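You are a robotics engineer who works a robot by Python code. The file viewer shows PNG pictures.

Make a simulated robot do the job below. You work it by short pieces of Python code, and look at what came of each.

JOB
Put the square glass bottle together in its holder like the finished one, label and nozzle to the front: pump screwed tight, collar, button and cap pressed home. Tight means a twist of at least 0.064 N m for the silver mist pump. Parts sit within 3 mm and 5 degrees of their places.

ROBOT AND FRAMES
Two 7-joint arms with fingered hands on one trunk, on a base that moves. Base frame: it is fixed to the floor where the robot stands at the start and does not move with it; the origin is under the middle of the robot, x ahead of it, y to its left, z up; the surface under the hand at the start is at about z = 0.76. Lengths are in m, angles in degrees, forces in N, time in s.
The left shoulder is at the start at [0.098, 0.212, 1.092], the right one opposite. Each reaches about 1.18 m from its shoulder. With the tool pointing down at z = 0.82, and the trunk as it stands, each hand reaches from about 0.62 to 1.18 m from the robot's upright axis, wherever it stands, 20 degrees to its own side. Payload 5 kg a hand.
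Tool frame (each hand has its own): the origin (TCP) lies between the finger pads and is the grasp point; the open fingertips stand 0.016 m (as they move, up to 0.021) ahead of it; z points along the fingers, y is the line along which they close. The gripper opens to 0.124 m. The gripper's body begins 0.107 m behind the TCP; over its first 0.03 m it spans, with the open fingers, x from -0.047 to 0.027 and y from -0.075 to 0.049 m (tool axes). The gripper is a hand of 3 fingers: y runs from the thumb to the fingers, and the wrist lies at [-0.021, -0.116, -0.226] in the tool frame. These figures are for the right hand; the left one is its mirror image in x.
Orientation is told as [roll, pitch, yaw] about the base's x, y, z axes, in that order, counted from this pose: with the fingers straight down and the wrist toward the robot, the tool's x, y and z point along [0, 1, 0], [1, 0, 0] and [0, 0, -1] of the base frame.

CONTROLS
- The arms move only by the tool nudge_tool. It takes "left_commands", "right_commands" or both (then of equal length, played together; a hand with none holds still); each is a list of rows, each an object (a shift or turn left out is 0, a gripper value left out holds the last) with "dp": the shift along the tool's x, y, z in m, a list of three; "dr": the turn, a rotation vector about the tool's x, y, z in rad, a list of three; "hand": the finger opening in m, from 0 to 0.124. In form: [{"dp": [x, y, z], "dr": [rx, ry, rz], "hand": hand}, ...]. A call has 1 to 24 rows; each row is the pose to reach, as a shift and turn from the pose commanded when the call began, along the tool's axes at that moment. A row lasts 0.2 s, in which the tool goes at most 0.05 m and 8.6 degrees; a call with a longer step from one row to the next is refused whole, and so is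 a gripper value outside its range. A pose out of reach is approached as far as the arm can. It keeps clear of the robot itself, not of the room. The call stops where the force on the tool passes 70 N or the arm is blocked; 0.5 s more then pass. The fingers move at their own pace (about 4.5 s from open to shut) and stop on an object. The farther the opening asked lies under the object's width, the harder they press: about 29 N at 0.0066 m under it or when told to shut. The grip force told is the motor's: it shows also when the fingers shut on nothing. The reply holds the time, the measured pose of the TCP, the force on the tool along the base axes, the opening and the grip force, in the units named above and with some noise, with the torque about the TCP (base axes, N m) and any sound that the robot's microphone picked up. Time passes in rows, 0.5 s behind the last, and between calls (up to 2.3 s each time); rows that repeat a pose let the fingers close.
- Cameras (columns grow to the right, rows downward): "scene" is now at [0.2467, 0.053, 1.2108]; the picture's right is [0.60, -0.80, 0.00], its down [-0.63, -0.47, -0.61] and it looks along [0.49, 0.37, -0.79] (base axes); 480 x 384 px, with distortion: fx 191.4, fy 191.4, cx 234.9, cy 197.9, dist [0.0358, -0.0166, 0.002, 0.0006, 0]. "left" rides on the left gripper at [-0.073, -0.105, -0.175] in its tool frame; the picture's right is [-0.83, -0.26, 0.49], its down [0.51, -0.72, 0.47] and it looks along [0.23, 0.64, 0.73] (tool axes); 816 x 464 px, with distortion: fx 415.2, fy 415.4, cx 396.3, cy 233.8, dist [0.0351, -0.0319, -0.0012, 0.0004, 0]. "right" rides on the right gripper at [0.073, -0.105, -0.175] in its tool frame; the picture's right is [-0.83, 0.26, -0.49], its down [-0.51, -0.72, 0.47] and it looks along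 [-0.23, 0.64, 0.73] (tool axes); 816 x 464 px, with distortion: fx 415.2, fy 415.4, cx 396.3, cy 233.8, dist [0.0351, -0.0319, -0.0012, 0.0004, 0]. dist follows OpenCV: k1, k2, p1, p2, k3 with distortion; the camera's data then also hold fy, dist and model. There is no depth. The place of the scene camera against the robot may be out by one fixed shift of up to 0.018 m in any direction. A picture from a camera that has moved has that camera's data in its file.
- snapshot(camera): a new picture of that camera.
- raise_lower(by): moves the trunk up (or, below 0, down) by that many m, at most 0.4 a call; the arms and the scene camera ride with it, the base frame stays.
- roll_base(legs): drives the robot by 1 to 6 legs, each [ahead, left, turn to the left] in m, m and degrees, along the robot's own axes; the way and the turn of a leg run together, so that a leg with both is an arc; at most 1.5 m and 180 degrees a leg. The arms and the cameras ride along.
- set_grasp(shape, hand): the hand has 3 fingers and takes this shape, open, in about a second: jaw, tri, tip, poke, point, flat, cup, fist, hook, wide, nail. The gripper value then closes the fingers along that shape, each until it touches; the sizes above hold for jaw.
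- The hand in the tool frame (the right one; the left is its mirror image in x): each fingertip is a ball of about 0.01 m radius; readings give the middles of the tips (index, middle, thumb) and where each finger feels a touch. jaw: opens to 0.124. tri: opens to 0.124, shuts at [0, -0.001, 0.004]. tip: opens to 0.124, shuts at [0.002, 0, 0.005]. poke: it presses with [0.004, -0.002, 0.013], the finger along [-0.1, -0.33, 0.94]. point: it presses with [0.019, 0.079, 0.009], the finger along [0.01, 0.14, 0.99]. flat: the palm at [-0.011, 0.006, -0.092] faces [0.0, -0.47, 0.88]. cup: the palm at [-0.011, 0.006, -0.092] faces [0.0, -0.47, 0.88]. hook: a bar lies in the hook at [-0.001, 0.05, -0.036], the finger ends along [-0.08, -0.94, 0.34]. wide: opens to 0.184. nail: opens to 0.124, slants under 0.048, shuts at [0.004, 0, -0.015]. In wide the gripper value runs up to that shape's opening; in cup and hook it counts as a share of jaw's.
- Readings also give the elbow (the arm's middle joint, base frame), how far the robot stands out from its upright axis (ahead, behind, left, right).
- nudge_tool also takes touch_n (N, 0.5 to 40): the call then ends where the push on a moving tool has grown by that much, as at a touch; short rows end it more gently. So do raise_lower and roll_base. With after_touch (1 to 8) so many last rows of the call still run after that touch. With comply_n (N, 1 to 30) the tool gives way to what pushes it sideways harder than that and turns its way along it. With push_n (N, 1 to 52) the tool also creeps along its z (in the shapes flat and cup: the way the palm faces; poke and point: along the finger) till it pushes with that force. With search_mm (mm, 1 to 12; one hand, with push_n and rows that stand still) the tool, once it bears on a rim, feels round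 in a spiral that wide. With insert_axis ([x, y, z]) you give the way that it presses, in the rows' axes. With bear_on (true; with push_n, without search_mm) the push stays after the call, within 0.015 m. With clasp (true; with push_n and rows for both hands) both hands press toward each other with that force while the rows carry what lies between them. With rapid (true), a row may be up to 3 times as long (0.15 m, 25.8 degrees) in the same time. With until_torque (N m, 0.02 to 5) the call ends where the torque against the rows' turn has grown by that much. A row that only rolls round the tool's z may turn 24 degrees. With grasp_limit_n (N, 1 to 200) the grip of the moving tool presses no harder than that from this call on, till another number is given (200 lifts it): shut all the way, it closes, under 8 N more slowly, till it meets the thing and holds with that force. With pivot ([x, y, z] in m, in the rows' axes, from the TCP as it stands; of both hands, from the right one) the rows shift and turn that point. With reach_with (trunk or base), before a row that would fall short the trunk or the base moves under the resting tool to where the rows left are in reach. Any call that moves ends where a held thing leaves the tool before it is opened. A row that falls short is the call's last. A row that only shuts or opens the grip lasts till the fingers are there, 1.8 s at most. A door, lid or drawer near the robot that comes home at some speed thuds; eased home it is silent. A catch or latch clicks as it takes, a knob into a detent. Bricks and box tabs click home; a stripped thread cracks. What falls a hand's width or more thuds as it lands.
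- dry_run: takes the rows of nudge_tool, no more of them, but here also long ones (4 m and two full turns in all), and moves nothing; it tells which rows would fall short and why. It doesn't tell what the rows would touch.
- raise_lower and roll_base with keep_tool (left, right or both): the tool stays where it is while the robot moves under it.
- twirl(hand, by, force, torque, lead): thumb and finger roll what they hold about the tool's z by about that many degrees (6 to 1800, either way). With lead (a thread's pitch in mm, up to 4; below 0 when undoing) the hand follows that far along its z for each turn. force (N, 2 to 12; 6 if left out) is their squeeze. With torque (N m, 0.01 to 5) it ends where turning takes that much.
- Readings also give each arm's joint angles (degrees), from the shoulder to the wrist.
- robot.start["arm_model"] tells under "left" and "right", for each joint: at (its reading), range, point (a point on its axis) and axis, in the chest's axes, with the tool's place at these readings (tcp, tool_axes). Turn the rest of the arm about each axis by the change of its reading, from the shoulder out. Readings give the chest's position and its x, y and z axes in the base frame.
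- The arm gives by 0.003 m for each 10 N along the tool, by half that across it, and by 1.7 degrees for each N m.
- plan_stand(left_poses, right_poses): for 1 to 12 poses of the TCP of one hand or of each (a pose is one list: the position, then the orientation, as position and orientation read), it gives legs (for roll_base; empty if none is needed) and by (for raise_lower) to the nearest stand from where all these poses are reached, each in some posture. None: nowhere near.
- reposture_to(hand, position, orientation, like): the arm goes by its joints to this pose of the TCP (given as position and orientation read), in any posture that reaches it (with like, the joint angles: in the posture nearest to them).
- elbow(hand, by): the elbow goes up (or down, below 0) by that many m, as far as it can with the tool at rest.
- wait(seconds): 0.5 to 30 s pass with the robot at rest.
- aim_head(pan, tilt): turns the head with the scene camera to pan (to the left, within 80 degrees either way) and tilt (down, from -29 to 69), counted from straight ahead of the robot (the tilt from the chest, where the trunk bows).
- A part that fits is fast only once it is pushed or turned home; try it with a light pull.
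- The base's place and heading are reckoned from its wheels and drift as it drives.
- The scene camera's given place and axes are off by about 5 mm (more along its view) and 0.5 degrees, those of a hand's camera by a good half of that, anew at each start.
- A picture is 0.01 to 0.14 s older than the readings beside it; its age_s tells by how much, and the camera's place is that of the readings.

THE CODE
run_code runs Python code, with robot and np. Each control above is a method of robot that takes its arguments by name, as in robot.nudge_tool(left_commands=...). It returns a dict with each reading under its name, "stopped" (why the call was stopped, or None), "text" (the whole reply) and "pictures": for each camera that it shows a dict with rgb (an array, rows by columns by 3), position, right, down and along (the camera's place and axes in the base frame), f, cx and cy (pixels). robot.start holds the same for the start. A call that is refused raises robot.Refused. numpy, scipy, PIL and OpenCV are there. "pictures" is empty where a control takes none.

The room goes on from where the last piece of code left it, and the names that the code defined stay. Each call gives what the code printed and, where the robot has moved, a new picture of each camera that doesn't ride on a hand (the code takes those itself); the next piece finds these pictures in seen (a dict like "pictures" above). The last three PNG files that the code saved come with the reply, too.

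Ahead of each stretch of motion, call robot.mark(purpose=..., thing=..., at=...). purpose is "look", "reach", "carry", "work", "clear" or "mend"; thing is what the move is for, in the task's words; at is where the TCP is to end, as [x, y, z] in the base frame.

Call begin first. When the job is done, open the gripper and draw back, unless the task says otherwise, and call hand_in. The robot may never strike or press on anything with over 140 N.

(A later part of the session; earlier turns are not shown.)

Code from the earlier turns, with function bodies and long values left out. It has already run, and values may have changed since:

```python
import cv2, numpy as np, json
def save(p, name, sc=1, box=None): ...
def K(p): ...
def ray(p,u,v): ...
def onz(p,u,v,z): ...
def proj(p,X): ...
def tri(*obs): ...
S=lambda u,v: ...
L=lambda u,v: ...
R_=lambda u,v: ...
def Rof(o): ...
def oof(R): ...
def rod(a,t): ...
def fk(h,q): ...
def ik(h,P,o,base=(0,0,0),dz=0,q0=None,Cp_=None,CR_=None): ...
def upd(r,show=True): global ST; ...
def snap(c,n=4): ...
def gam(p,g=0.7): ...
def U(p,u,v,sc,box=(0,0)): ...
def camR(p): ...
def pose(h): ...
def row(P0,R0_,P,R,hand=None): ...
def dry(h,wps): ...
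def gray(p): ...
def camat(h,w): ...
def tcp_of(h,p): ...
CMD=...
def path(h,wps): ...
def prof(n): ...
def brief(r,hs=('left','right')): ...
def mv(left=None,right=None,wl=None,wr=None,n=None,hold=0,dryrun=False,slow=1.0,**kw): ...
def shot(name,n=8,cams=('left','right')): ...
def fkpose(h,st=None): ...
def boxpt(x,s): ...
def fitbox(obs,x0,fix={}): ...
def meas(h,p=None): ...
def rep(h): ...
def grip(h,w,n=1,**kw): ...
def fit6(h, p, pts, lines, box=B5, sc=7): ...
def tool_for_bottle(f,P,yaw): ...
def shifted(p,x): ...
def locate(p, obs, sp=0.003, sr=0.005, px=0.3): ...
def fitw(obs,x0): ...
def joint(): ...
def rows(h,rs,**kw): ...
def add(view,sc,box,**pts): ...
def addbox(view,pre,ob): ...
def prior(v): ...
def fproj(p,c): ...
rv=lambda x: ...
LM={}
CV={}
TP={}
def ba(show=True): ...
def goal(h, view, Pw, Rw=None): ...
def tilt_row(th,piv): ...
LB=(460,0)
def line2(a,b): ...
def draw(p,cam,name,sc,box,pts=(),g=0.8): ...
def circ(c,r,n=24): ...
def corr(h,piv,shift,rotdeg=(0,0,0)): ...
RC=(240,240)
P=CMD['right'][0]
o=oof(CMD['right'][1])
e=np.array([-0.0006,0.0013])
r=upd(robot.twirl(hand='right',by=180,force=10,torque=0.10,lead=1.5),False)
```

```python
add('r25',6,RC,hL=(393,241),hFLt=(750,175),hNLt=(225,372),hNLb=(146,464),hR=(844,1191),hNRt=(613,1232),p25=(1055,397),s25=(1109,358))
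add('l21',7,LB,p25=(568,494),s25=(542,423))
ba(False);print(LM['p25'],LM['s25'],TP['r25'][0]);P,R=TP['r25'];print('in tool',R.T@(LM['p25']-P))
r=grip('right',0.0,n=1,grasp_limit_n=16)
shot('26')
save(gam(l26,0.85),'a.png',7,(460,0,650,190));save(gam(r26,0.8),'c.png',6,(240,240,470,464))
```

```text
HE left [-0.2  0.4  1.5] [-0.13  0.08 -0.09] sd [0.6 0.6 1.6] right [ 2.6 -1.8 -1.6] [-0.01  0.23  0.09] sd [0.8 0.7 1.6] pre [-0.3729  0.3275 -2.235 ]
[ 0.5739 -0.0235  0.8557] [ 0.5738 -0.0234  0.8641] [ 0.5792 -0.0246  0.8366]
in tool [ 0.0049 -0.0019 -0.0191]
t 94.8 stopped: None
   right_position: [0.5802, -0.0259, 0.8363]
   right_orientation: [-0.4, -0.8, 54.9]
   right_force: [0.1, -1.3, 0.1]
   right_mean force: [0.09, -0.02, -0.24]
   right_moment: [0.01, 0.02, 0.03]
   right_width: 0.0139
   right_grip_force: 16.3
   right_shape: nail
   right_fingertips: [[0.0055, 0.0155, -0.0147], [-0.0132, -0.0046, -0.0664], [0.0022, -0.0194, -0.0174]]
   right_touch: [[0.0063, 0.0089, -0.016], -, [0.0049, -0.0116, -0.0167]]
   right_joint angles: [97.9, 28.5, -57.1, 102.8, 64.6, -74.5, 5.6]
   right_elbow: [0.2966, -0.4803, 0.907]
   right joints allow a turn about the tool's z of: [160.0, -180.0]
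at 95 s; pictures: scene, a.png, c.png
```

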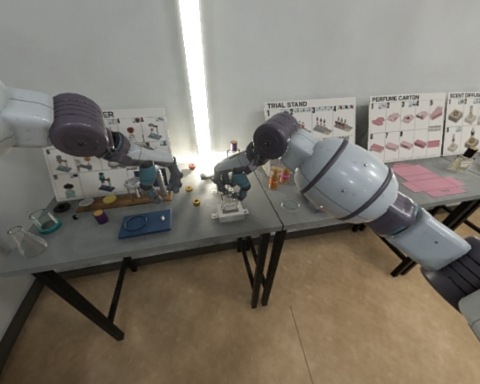

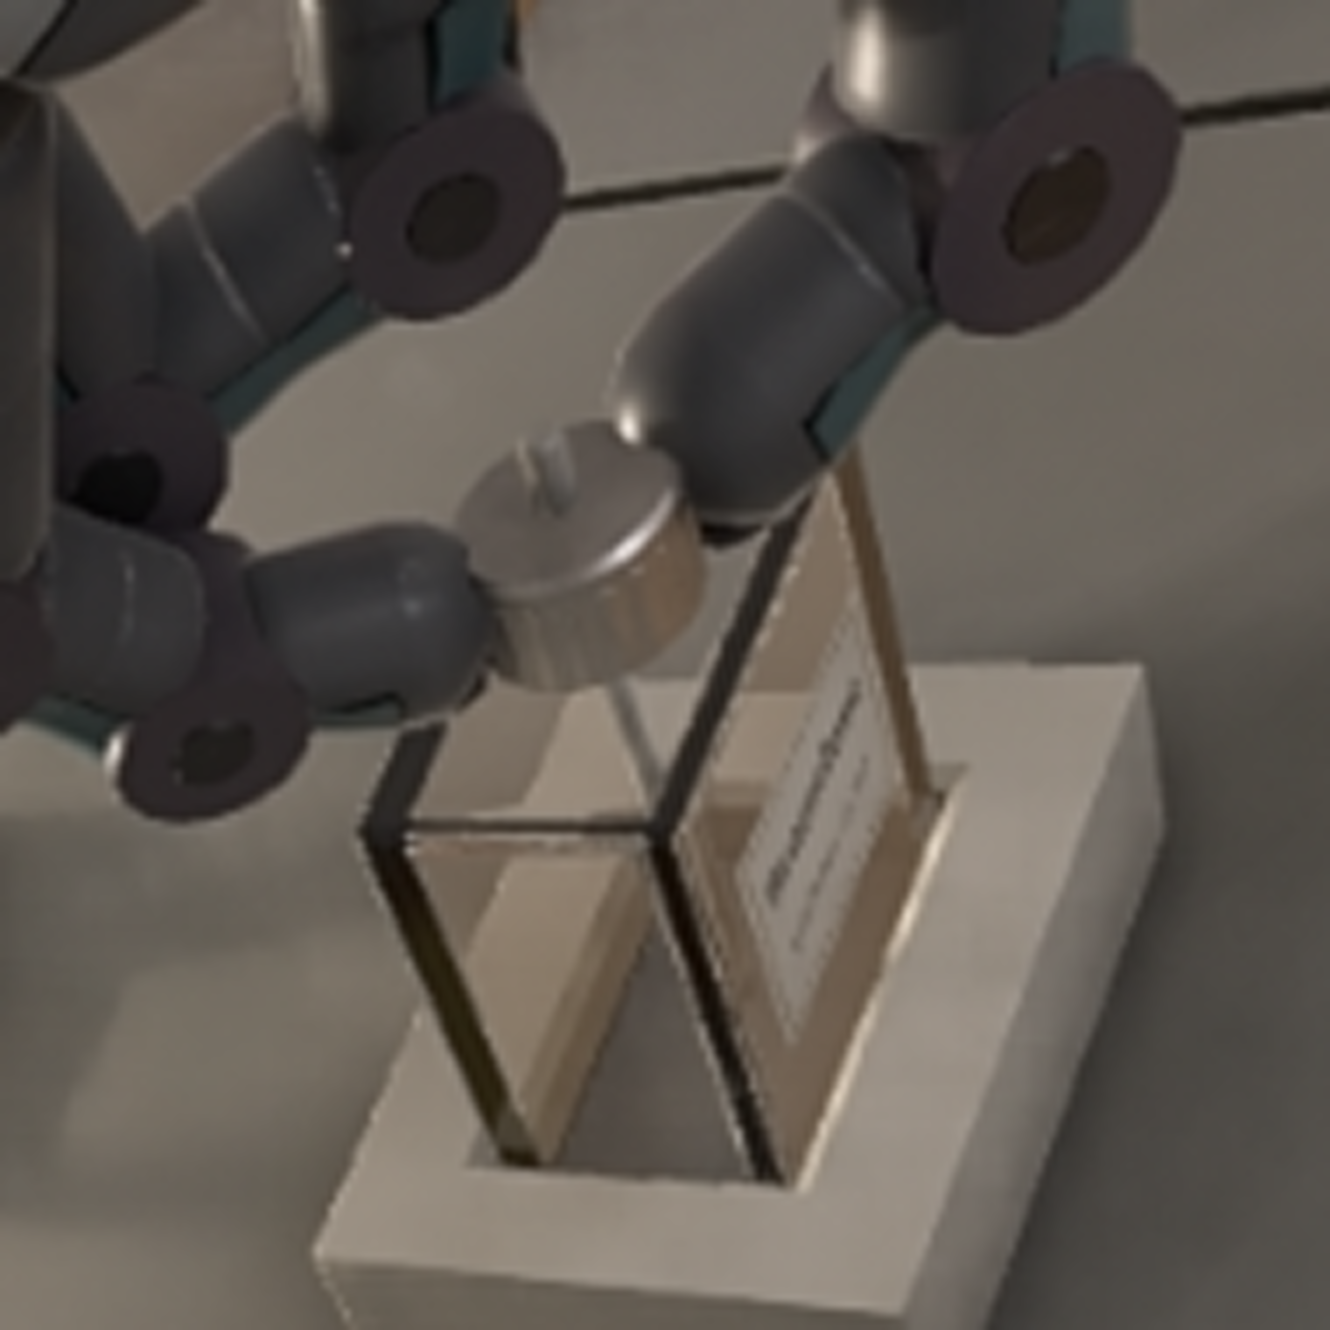

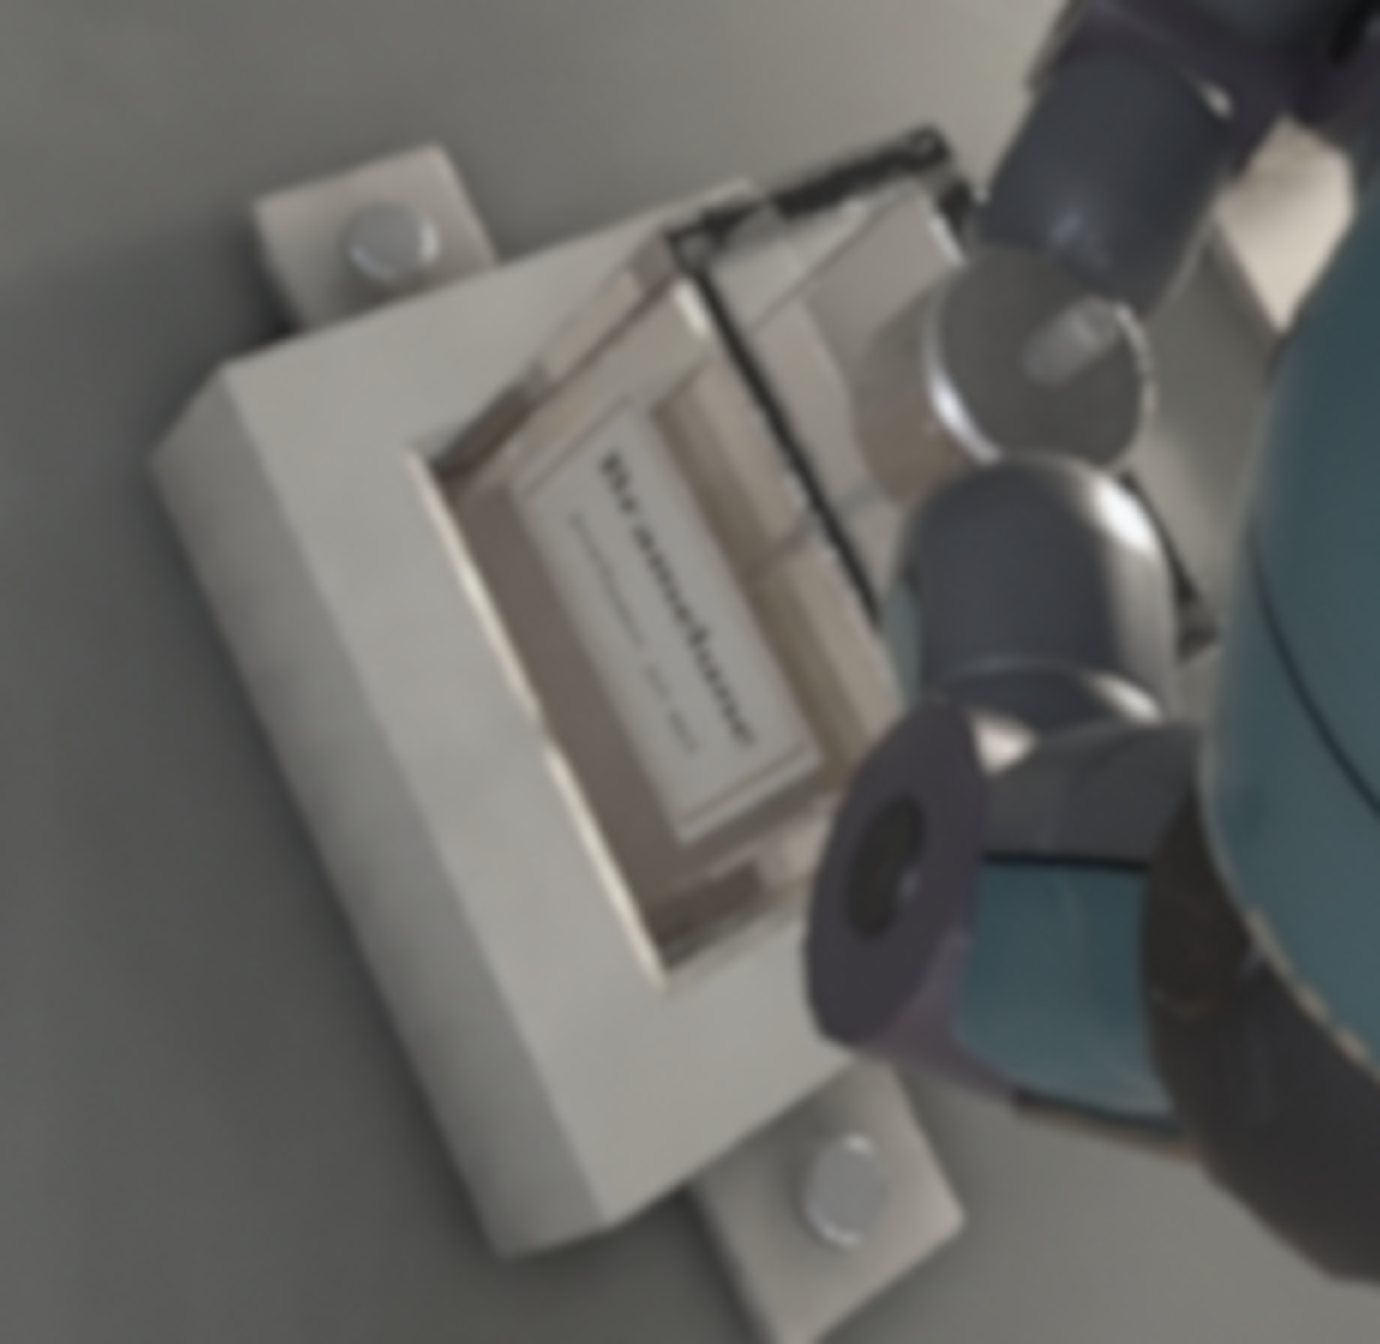

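```python
def turn(h,piv,deg,n,shift=(0,0,0),**kw):
    P,R=CMD[h];c=P+R@np.array(piv);rs=[]
    for u in np.arange(1,n+1)/n:
        Q=rod([0,0,1],np.radians(deg*u));rs.append(row(P,R,c+Q@(P-c)+np.array(shift)*u,Q@R))
    r=upd(robot.nudge_tool(**{h+'_commands':rs},**kw),False);brief(r,(h,));CMD[h]=meas(h);rep(h);return r
r=turn('right',[0.0055,-0.0012,-0.016],-44,16,shift=(0,-0.0004,-0.0002),until_torque=0.10)
shot('27')
save(gam(l27,0.85),'a.png',7,(460,0,650,190));save(gam(r27,0.8),'c.png',6,(240,240,470,464))
```

```text
t 98.9 stopped: stopped in row 11 (right hand): the torque grew by the amount asked; the commanded pose is now the measured one
   right_position: [0.577, -0.027, 0.8368]
   right_orientation: [-0.3, -0.8, 27.7]
   right_force: [0.2, -1.4, 0.1]
   right_moment: [0.03, 0.03, 0.12]
   right_width: 0.0137
   right_grip_force: 16.1
   right_shape: nail
   right_fingertips: [[0.0055, 0.0155, -0.0147], [-0.0126, -0.0026, -0.0706], [0.0015, -0.0179, -0.0167]]
   right_touch: [[0.0048, 0.0095, -0.0154], -, [0.0052, -0.0111, -0.0162]]
   right_joint angles: [96.5, 26.8, -57.8, 109.0, 45.5, -84.0, 36.7]
   right_elbow: [0.2991, -0.4655, 0.895]
   right joints allow a turn about the tool's z of: [130.0, -200.0]
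   stopped in row 11 (right hand): the torque grew by the amount asked; the commanded pose is now the measured one
right meas [ 0.5774 -0.0265  0.837 ] [-0.28 -0.89 27.66] minus cmd [0. 0. 0.]
at 99 s; pictures: scene, a.png, c.png
```

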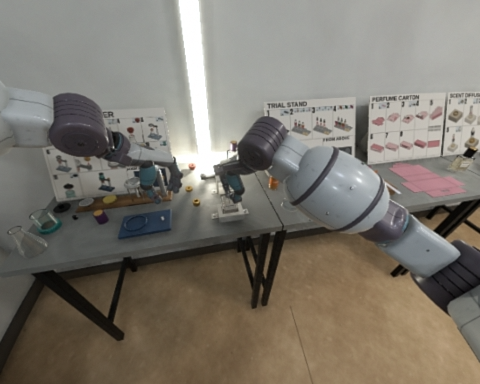

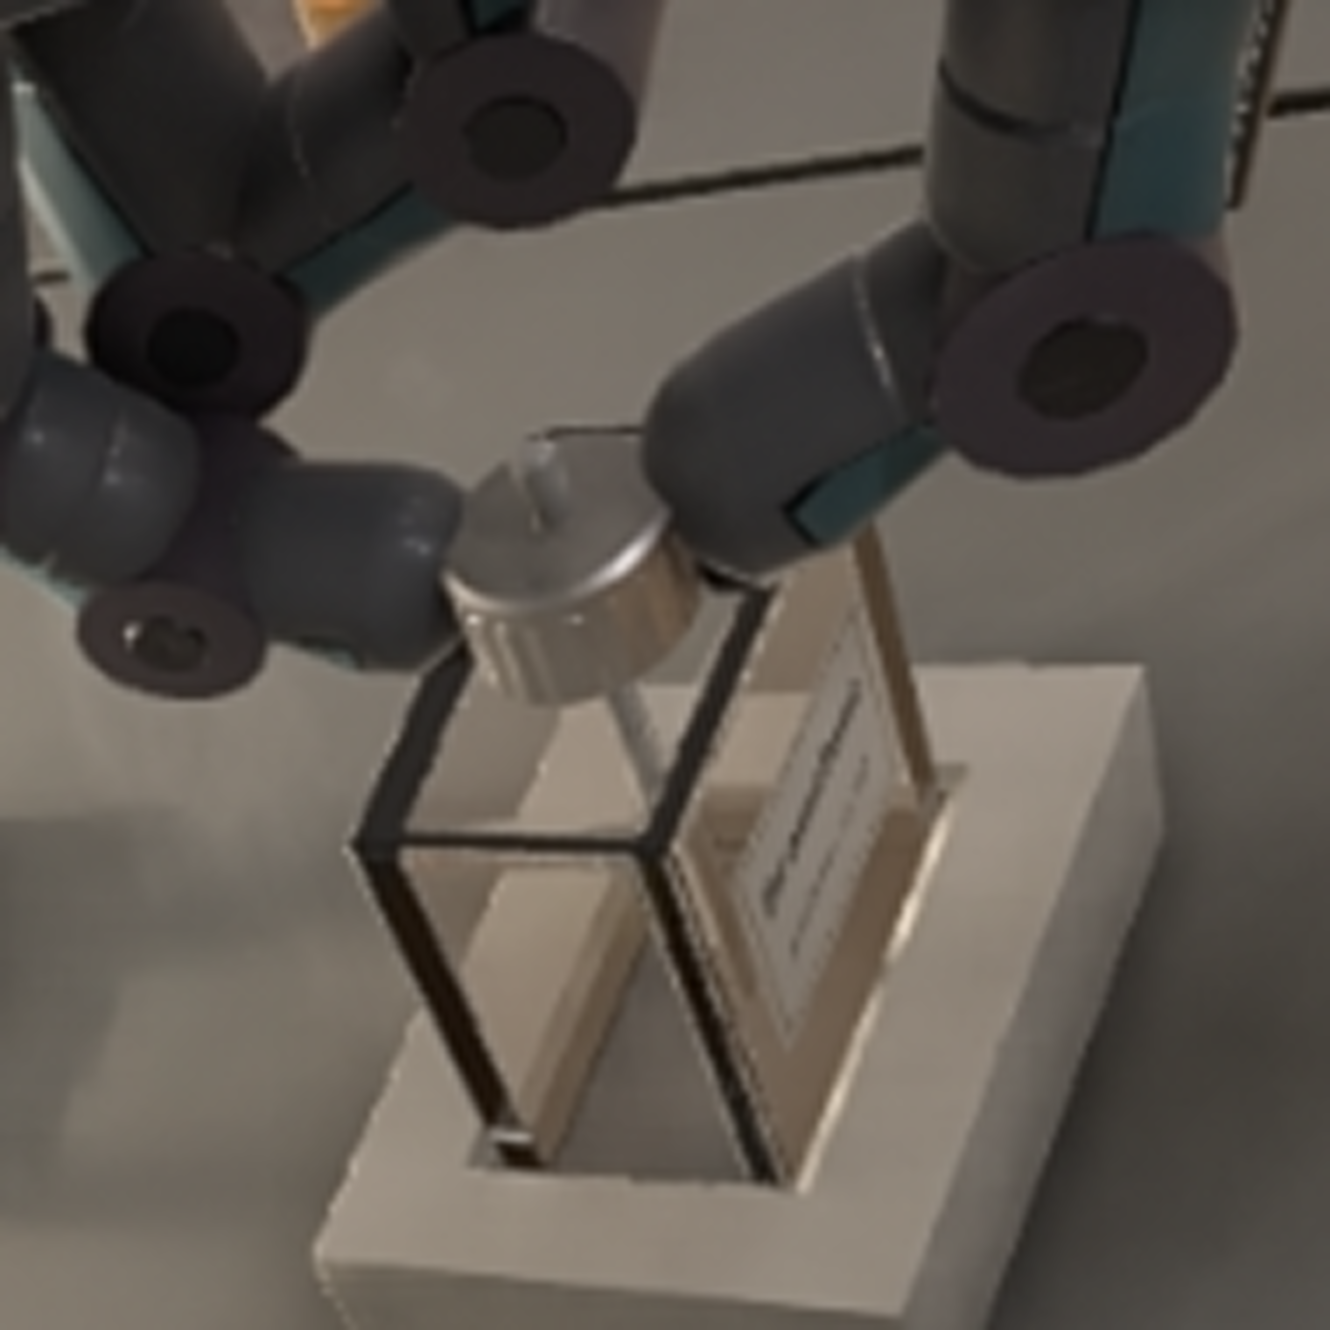

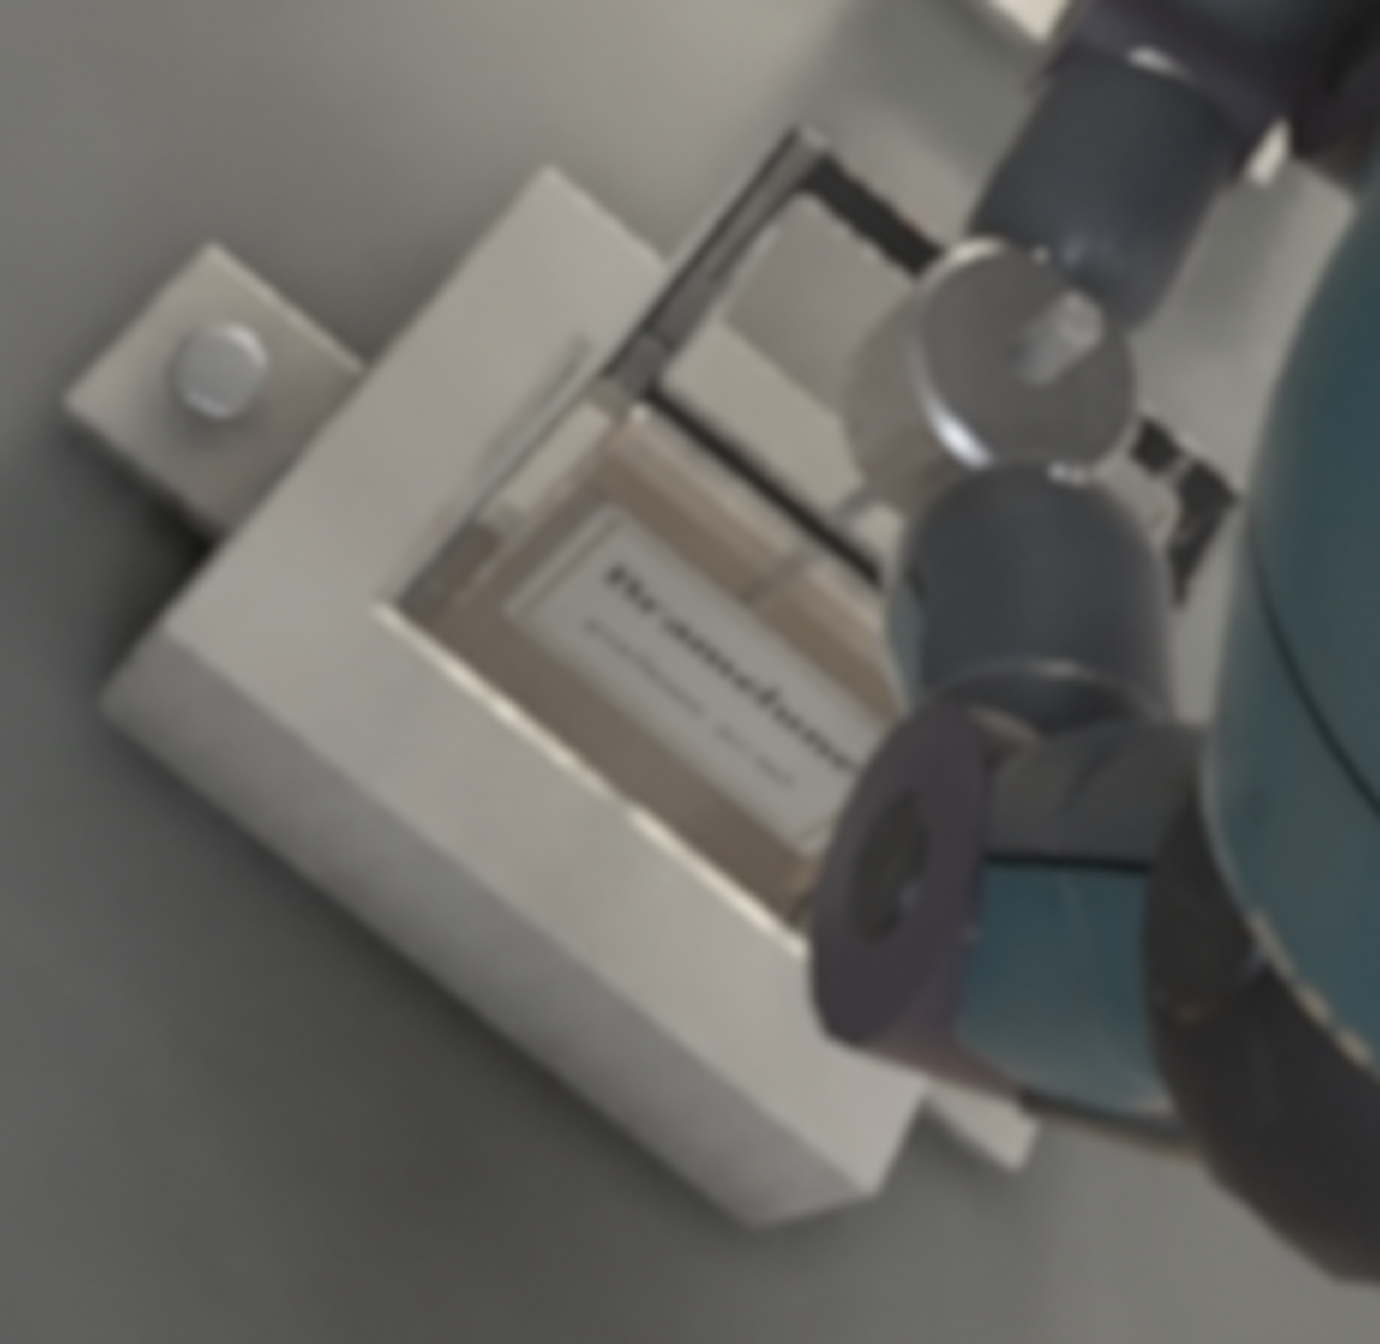

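```python
robot.mark(purpose='clear',thing='silver mist pump',at=[0.578,-0.026,0.875])
r=grip('right',0.037)
r=upd(robot.set_grasp(shape='nail',hand='left'),False)
shot('28')
save(gam(l28,0.85),'a.png',7,(460,0,650,190))
robot.mark(purpose='reach',thing='collar',at=[0.6225,0.1,0.758])
P=CMD['right'][0];o=oof(CMD['right'][1])
oc=[0,-2,45];Pc=np.array([0.6192,0.1025,0.79])-Rof(oc)@[0.0042,-0.0012,0]
a=dict(left=[0.45,0.24,0.905,0,0,-30],right=[[P[0],P[1],0.878,*o],[0.598,0.04,0.878,0,-1,35],[Pc[0]-0.002,Pc[1]-0.006,0.835,0,-2,43],[*Pc,*oc]],wl=0.024)
r=mv(**a,dryrun=True);assert 'every row is in reach' in r['text']
r=mv(**a,n=11);rep('left');rep('right')
shot('29')
save(gam(l29),'l.png',1.5);save(gam(r29,0.8),'r.png',1.5)
```

```text
t 100.2 stopped: None
   right_position: [0.5769, -0.0268, 0.8367]
   right_orientation: [-0.2, -0.8, 27.4]
   right_force: [-0.4, -0.1, 0.2]
   right_mean force: [0.28, -0.45, 0.34]
   right_moment: [0.0, 0.01, -0.05]
   right_width: 0.0388
   right_grip_force: 0.1
   right_shape: nail
   right_fingertips: [[0.0042, 0.0291, -0.0143], [-0.0125, -0.005, -0.0589], [0.0017, -0.0302, -0.0162]]
   right_joint angles: [96.5, 26.8, -57.8, 109.0, 45.4, -84.2, 36.9]
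   right_elbow: [0.2964, -0.4634, 0.8919]
   right joints allow a turn about the tool's z of: [130.0, -200.0]
6 rows every row is in reach
left fingertips at the last pose, as now bent (base frame): [[0.511, 0.204, 0.899], [0.453, 0.254, 0.958], [0.389, 0.277, 0.901]]
right fingertips at the last pose, as now bent (base frame): [[0.64, 0.124, 0.806], [0.627, 0.087, 0.847], [0.6, 0.081, 0.806]]
t 104.0 stopped: None
   left_position: [0.452, 0.2412, 0.9026]
   left_orientation: [-0.2, -0.4, -30.3]
   left_force: [0.0, -0.2, 0.3]
   left_moment: [-0.04, 0.03, -0.01]
   left_width: 0.0246
   left_grip_force: 0.0
   left_shape: nail
   left_fingertips: [[-0.0055, 0.0221, -0.0139], [0.0125, -0.0036, -0.0561], [-0.0031, -0.0247, -0.0169]]
   left_joint angles: [0.1, 102.4, 35.6, 128.7, 83.6, -47.9, 23.5]
   left_elbow: [0.0388, 0.6189, 1.1785]
   right_position: [0.6231, 0.1017, 0.7912]
   right_orientation: [0.3, -1.9, 44.8]
   right_force: [-0.1, 0.0, 0.4]
   right_moment: [0.0, 0.01, -0.04]
   right_width: 0.0384
   right_grip_force: 0.1
   right_shape: nail
   right_fingertips: [[0.0042, 0.0291, -0.0143], [-0.0129, -0.0046, -0.0568], [0.0013, -0.0293, -0.0172]]
   right_joint angles: [97.8, 14.2, -62.1, 91.1, 49.8, -71.7, 18.5]
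   right_elbow: [0.3315, -0.3677, 0.8873]
   left joints allow a turn about the tool's z of: [200.0, -150.0]
   right joints allow a turn about the tool's z of: [160.0, -170.0]
left meas [0.4522 0.2407 0.9029] [ -0.2   -0.4  -30.27] minus cmd [ 0.0022  0.0007 -0.0021]
right meas [0.6228 0.1019 0.7907] [ 0.27 -1.88 44.78] minus cmd [-0.0003  0.0015  0.0007]
at 104 s; pictures: scene, a.png, l.png, r.png
```

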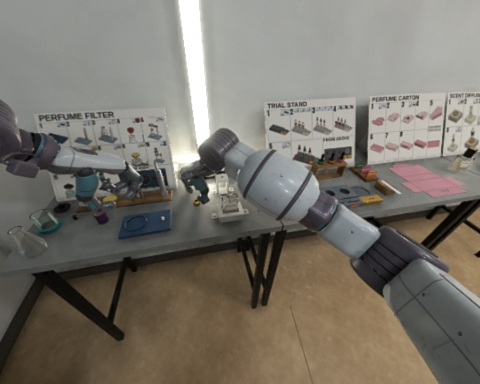

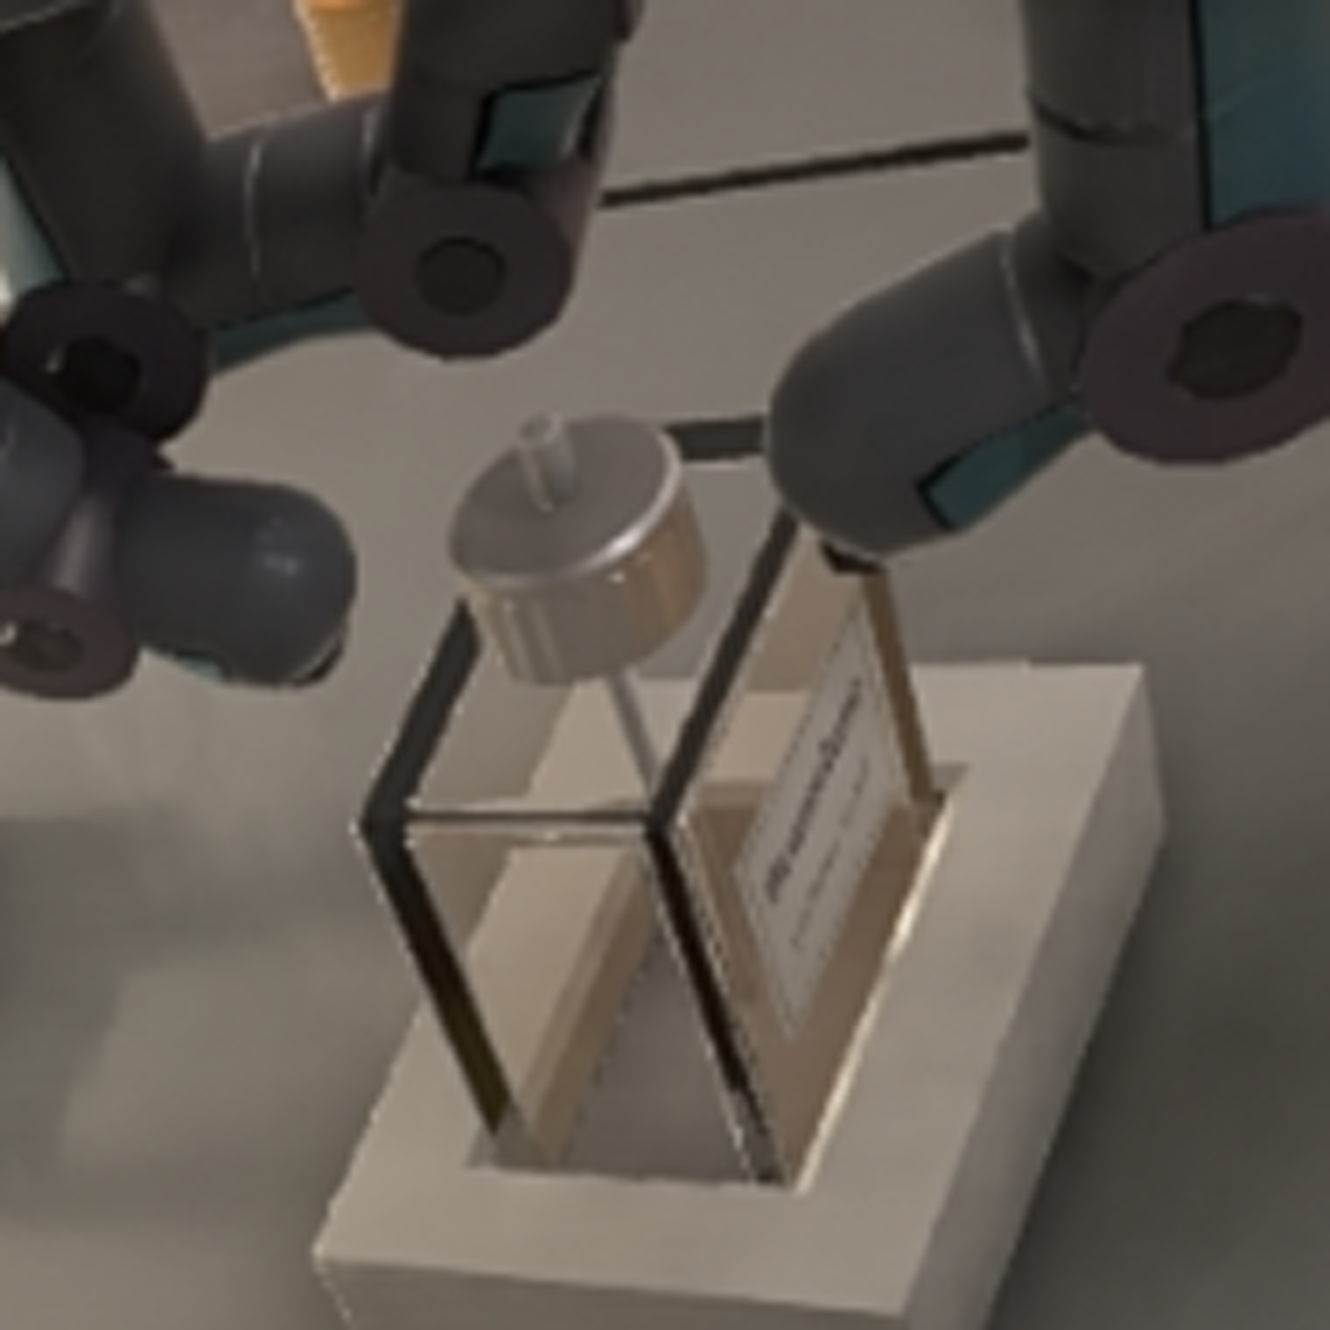

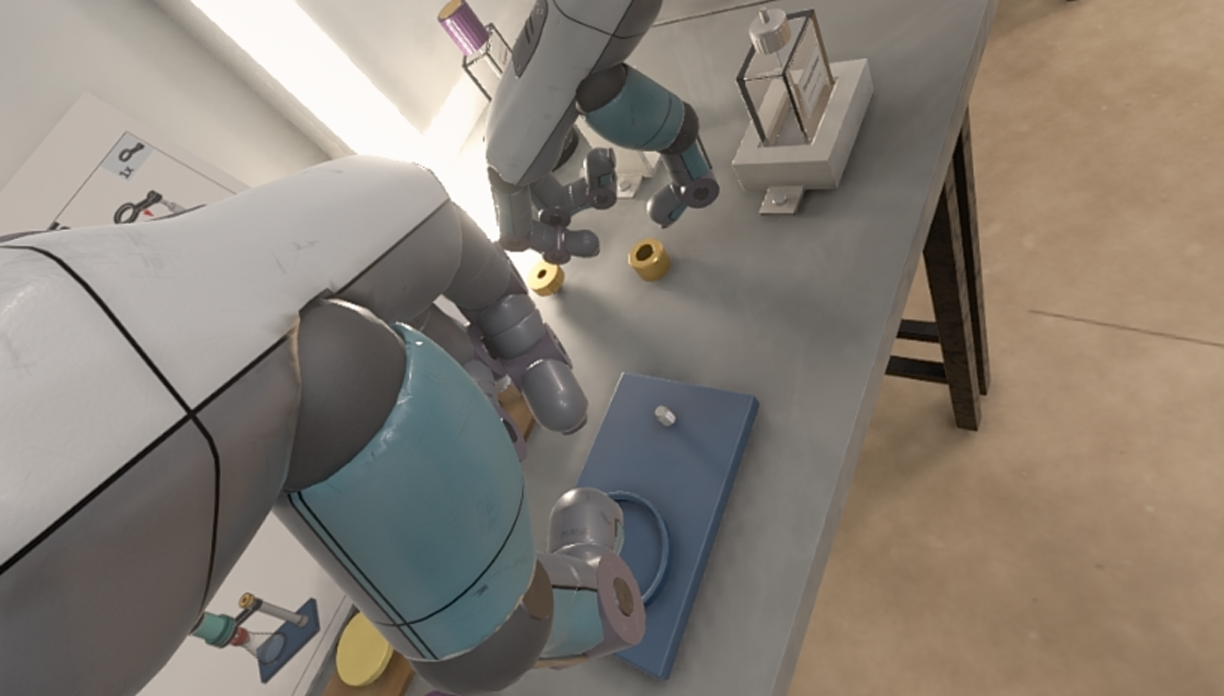

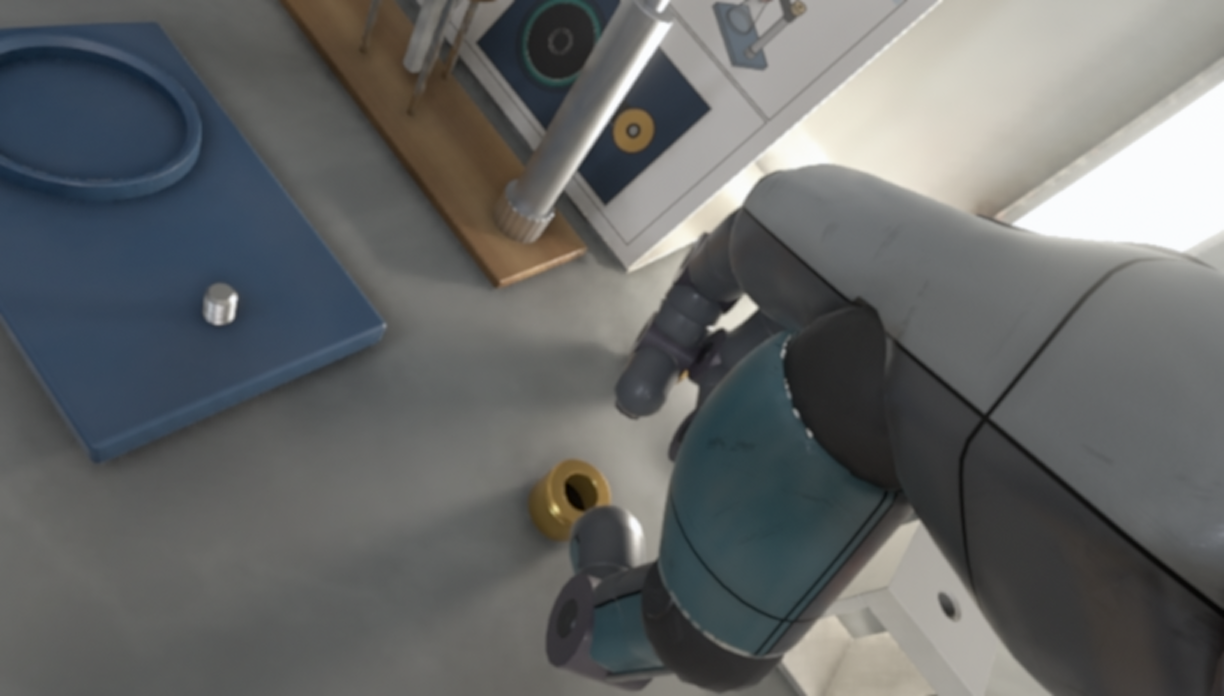

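```python
save(gam(l29,0.8),'a.png',6,(350,0,590,200))
save(gam(r29,0.8),'b.png',9,(335,230,455,380))
save(gam(r29,0.8),'c.png',4,(40,160,400,320))
```

```text
at 104 s; pictures: a.png, b.png, c.png
```

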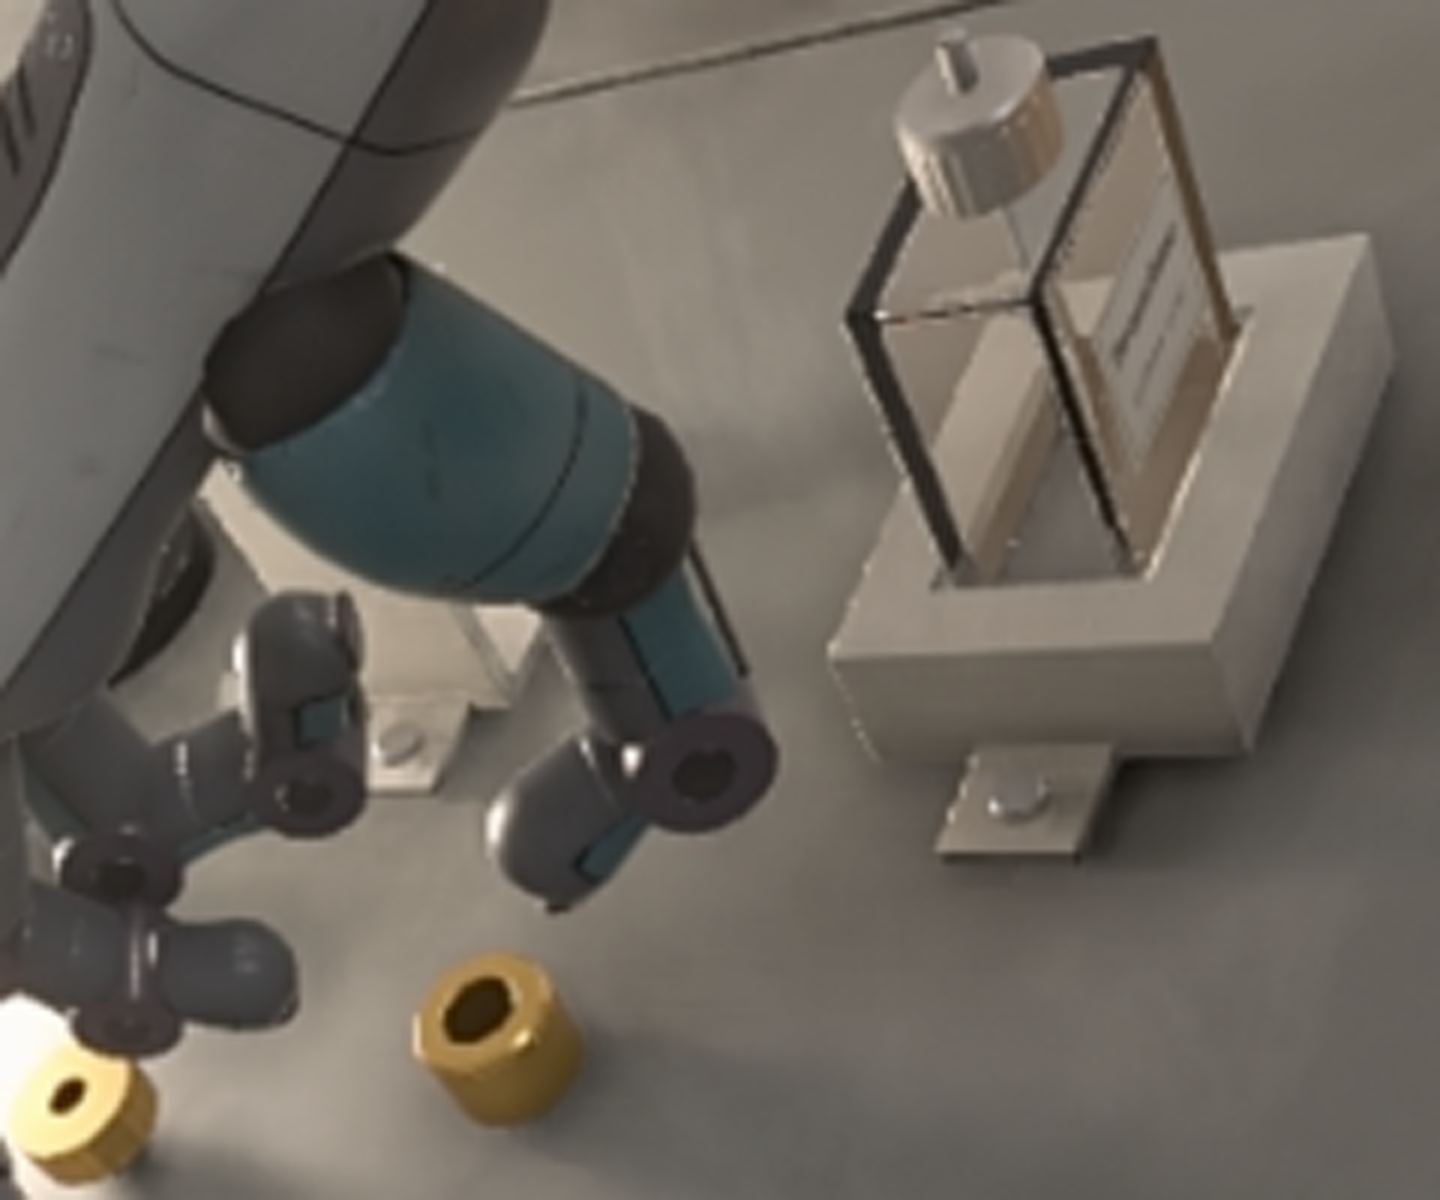

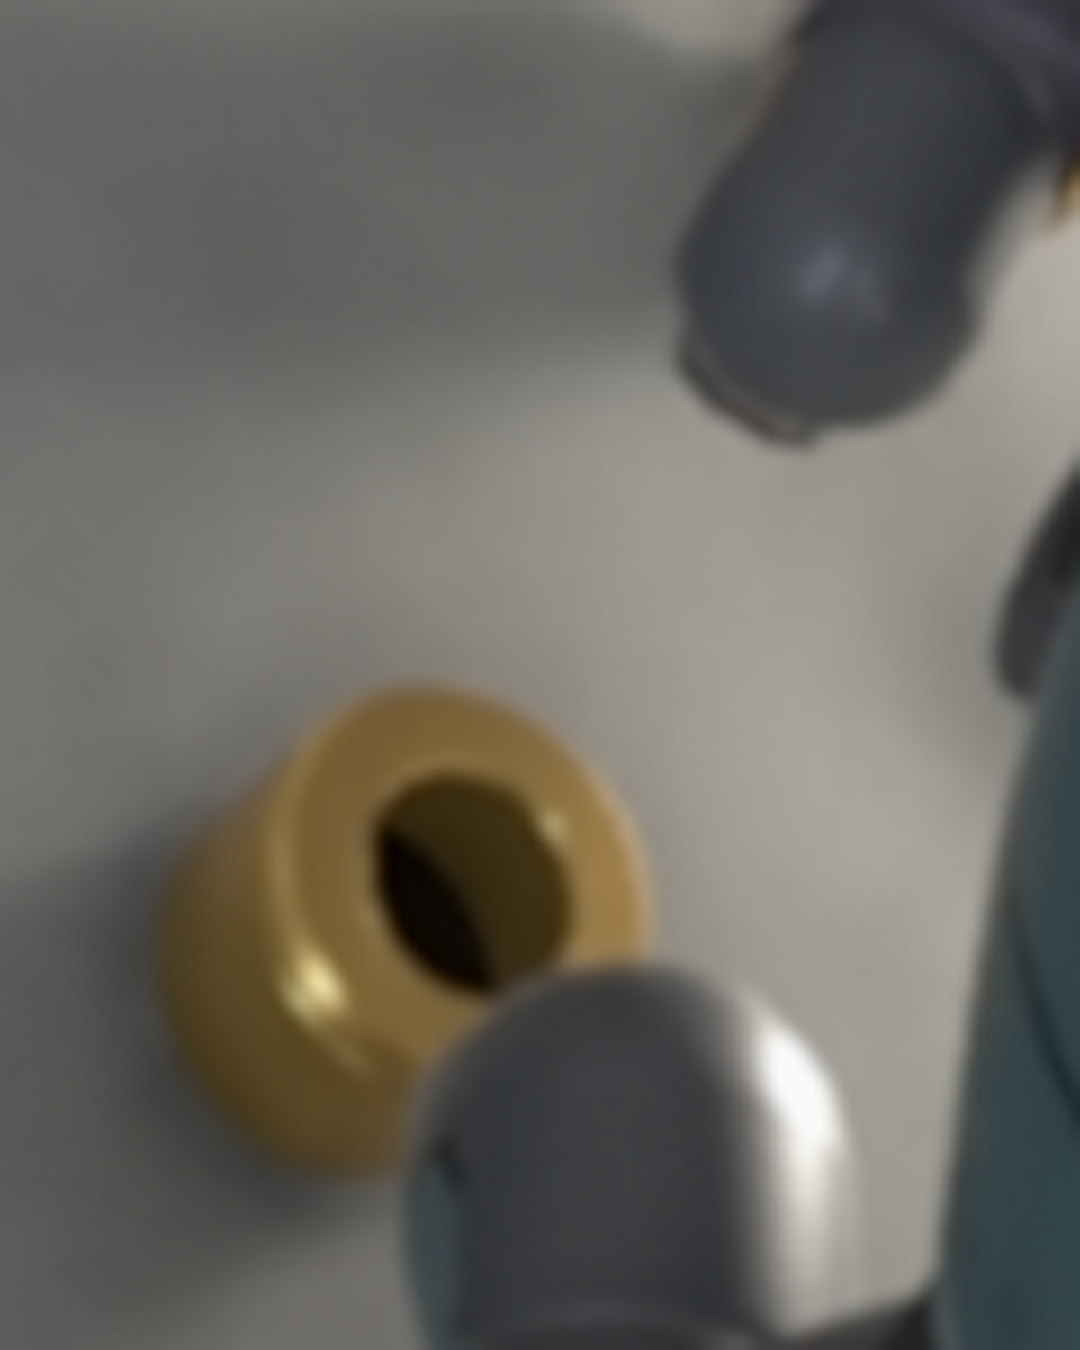

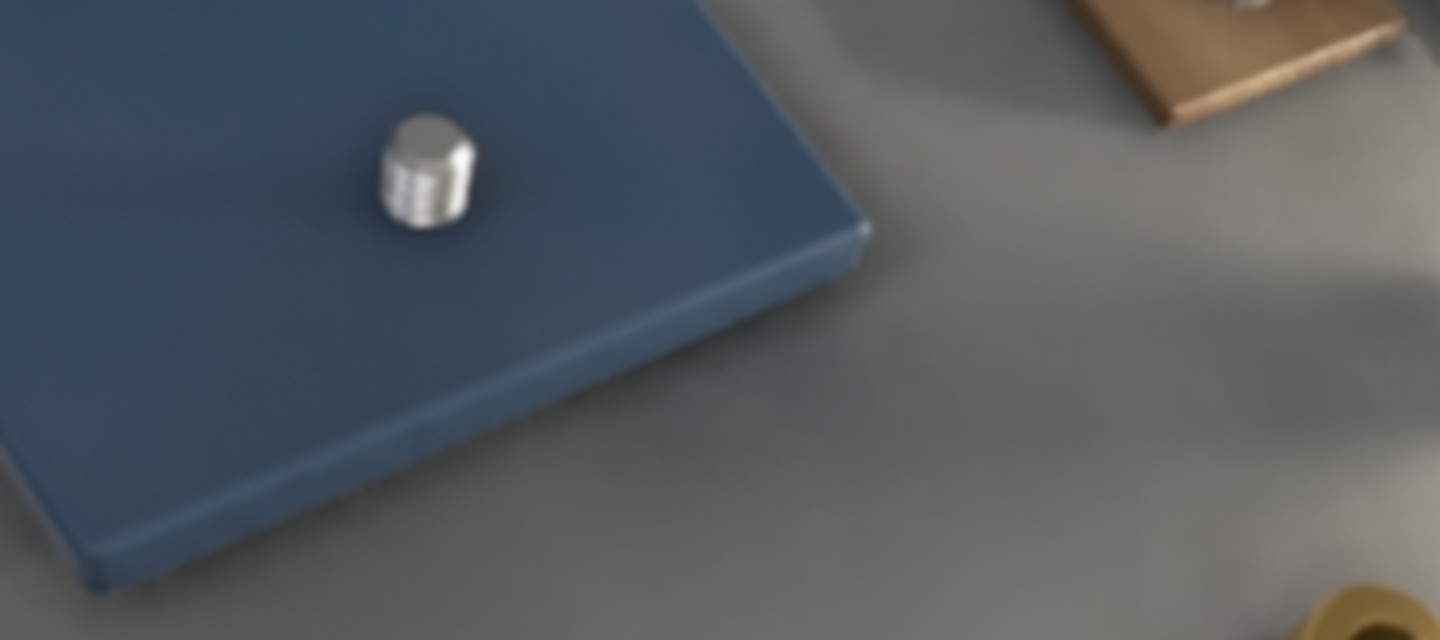

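```python
L29=(350,0)
add('l29',6,L29,hNRt=(1368,233),hNRb=(1397,352),hNLt=(1211,642),hNLb=(1252,752),hFLt=(829,656),hFLb=(880,760),hL=(1019,795),sL=(397,744),collar=(478,1007),nut=(68,1095),pt=(970,84),st=(952,38))
add('l29',1.5,(0,0),peg=(660,411))
add('l21',7,LB,pt=(564,500),st=(540,429))
add('r29',9,(335,230),collar=(471,880));add('r29',4,(40,160),peg=(431,138))
ba(False);P,R=TP['r29'];print(LM['collar'],P,oof(R),R.T@(LM['collar']-P))
print('pump top',onz(*U(CV['l21'],564,500,7,LB),0.8555),onz(*U(CV['l29'],970,84,6,L29),0.8555))
Rw=Rof([0,-2,45]);Pw=np.array([*LM['collar'][:2],0.7573+0.016])-Rw@[0.004,-0.0012,-0.016]
g=goal('right','r29',Pw,Rw);print(Pw,np.round(g,4))
r=mv(right=[[g[0],g[1],g[2]+0.02,*g[3:]],g],n=8,touch_n=3,wr=0.034);rep('right')
shot('30')
save(gam(l30,0.8),'a.png',9,(370,110,490,210));save(gam(r30,0.8),'b.png',9,(350,230,470,380))
```

```text
HE left [-0.2  0.3  1.3] [-0.16  0.09 -0.06] sd [0.6 0.5 1.6] right [ 2.2 -2.1 -1.6] [-0.04  0.26  0.07] sd [0.7 0.6 1.6] pre [-0.2336  0.57   -2.5604]
[0.6189 0.1022 0.779 ] [0.6227 0.1012 0.7904] [ 0.2208 -1.8842 44.8567] [ 0.0033 -0.0024  0.0114]
pump top [ 0.574  -0.0232  0.8555] [ 0.5747 -0.0242  0.8555]
[0.623  0.1006 0.7574] [ 0.6234  0.0997  0.7569 -0.2211 -2.1152 45.1438]
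t 106.0 stopped: None
   right_position: [0.6208, 0.1007, 0.7554]
   right_orientation: [-0.2, -2.1, 44.8]
   right_force: [0.4, -0.3, 0.6]
   right_moment: [-0.01, 0.0, 0.03]
   right_width: 0.0341
   right_grip_force: 0.1
   right_shape: nail
   right_fingertips: [[0.0045, 0.0274, -0.0138], [-0.0129, -0.0046, -0.0568], [0.0027, -0.0274, -0.0168]]
   right_joint angles: [95.4, 14.4, -62.9, 90.6, 47.5, -69.3, 18.1]
   right_elbow: [0.3249, -0.3649, 0.8663]
   right joints allow a turn about the tool's z of: [90.0, -170.0]
right meas [0.6212 0.1015 0.7558] [-0.19 -2.14 44.82] minus cmd [-0.0023  0.0017 -0.0011]
at 106 s; pictures: scene, a.png, b.png
```

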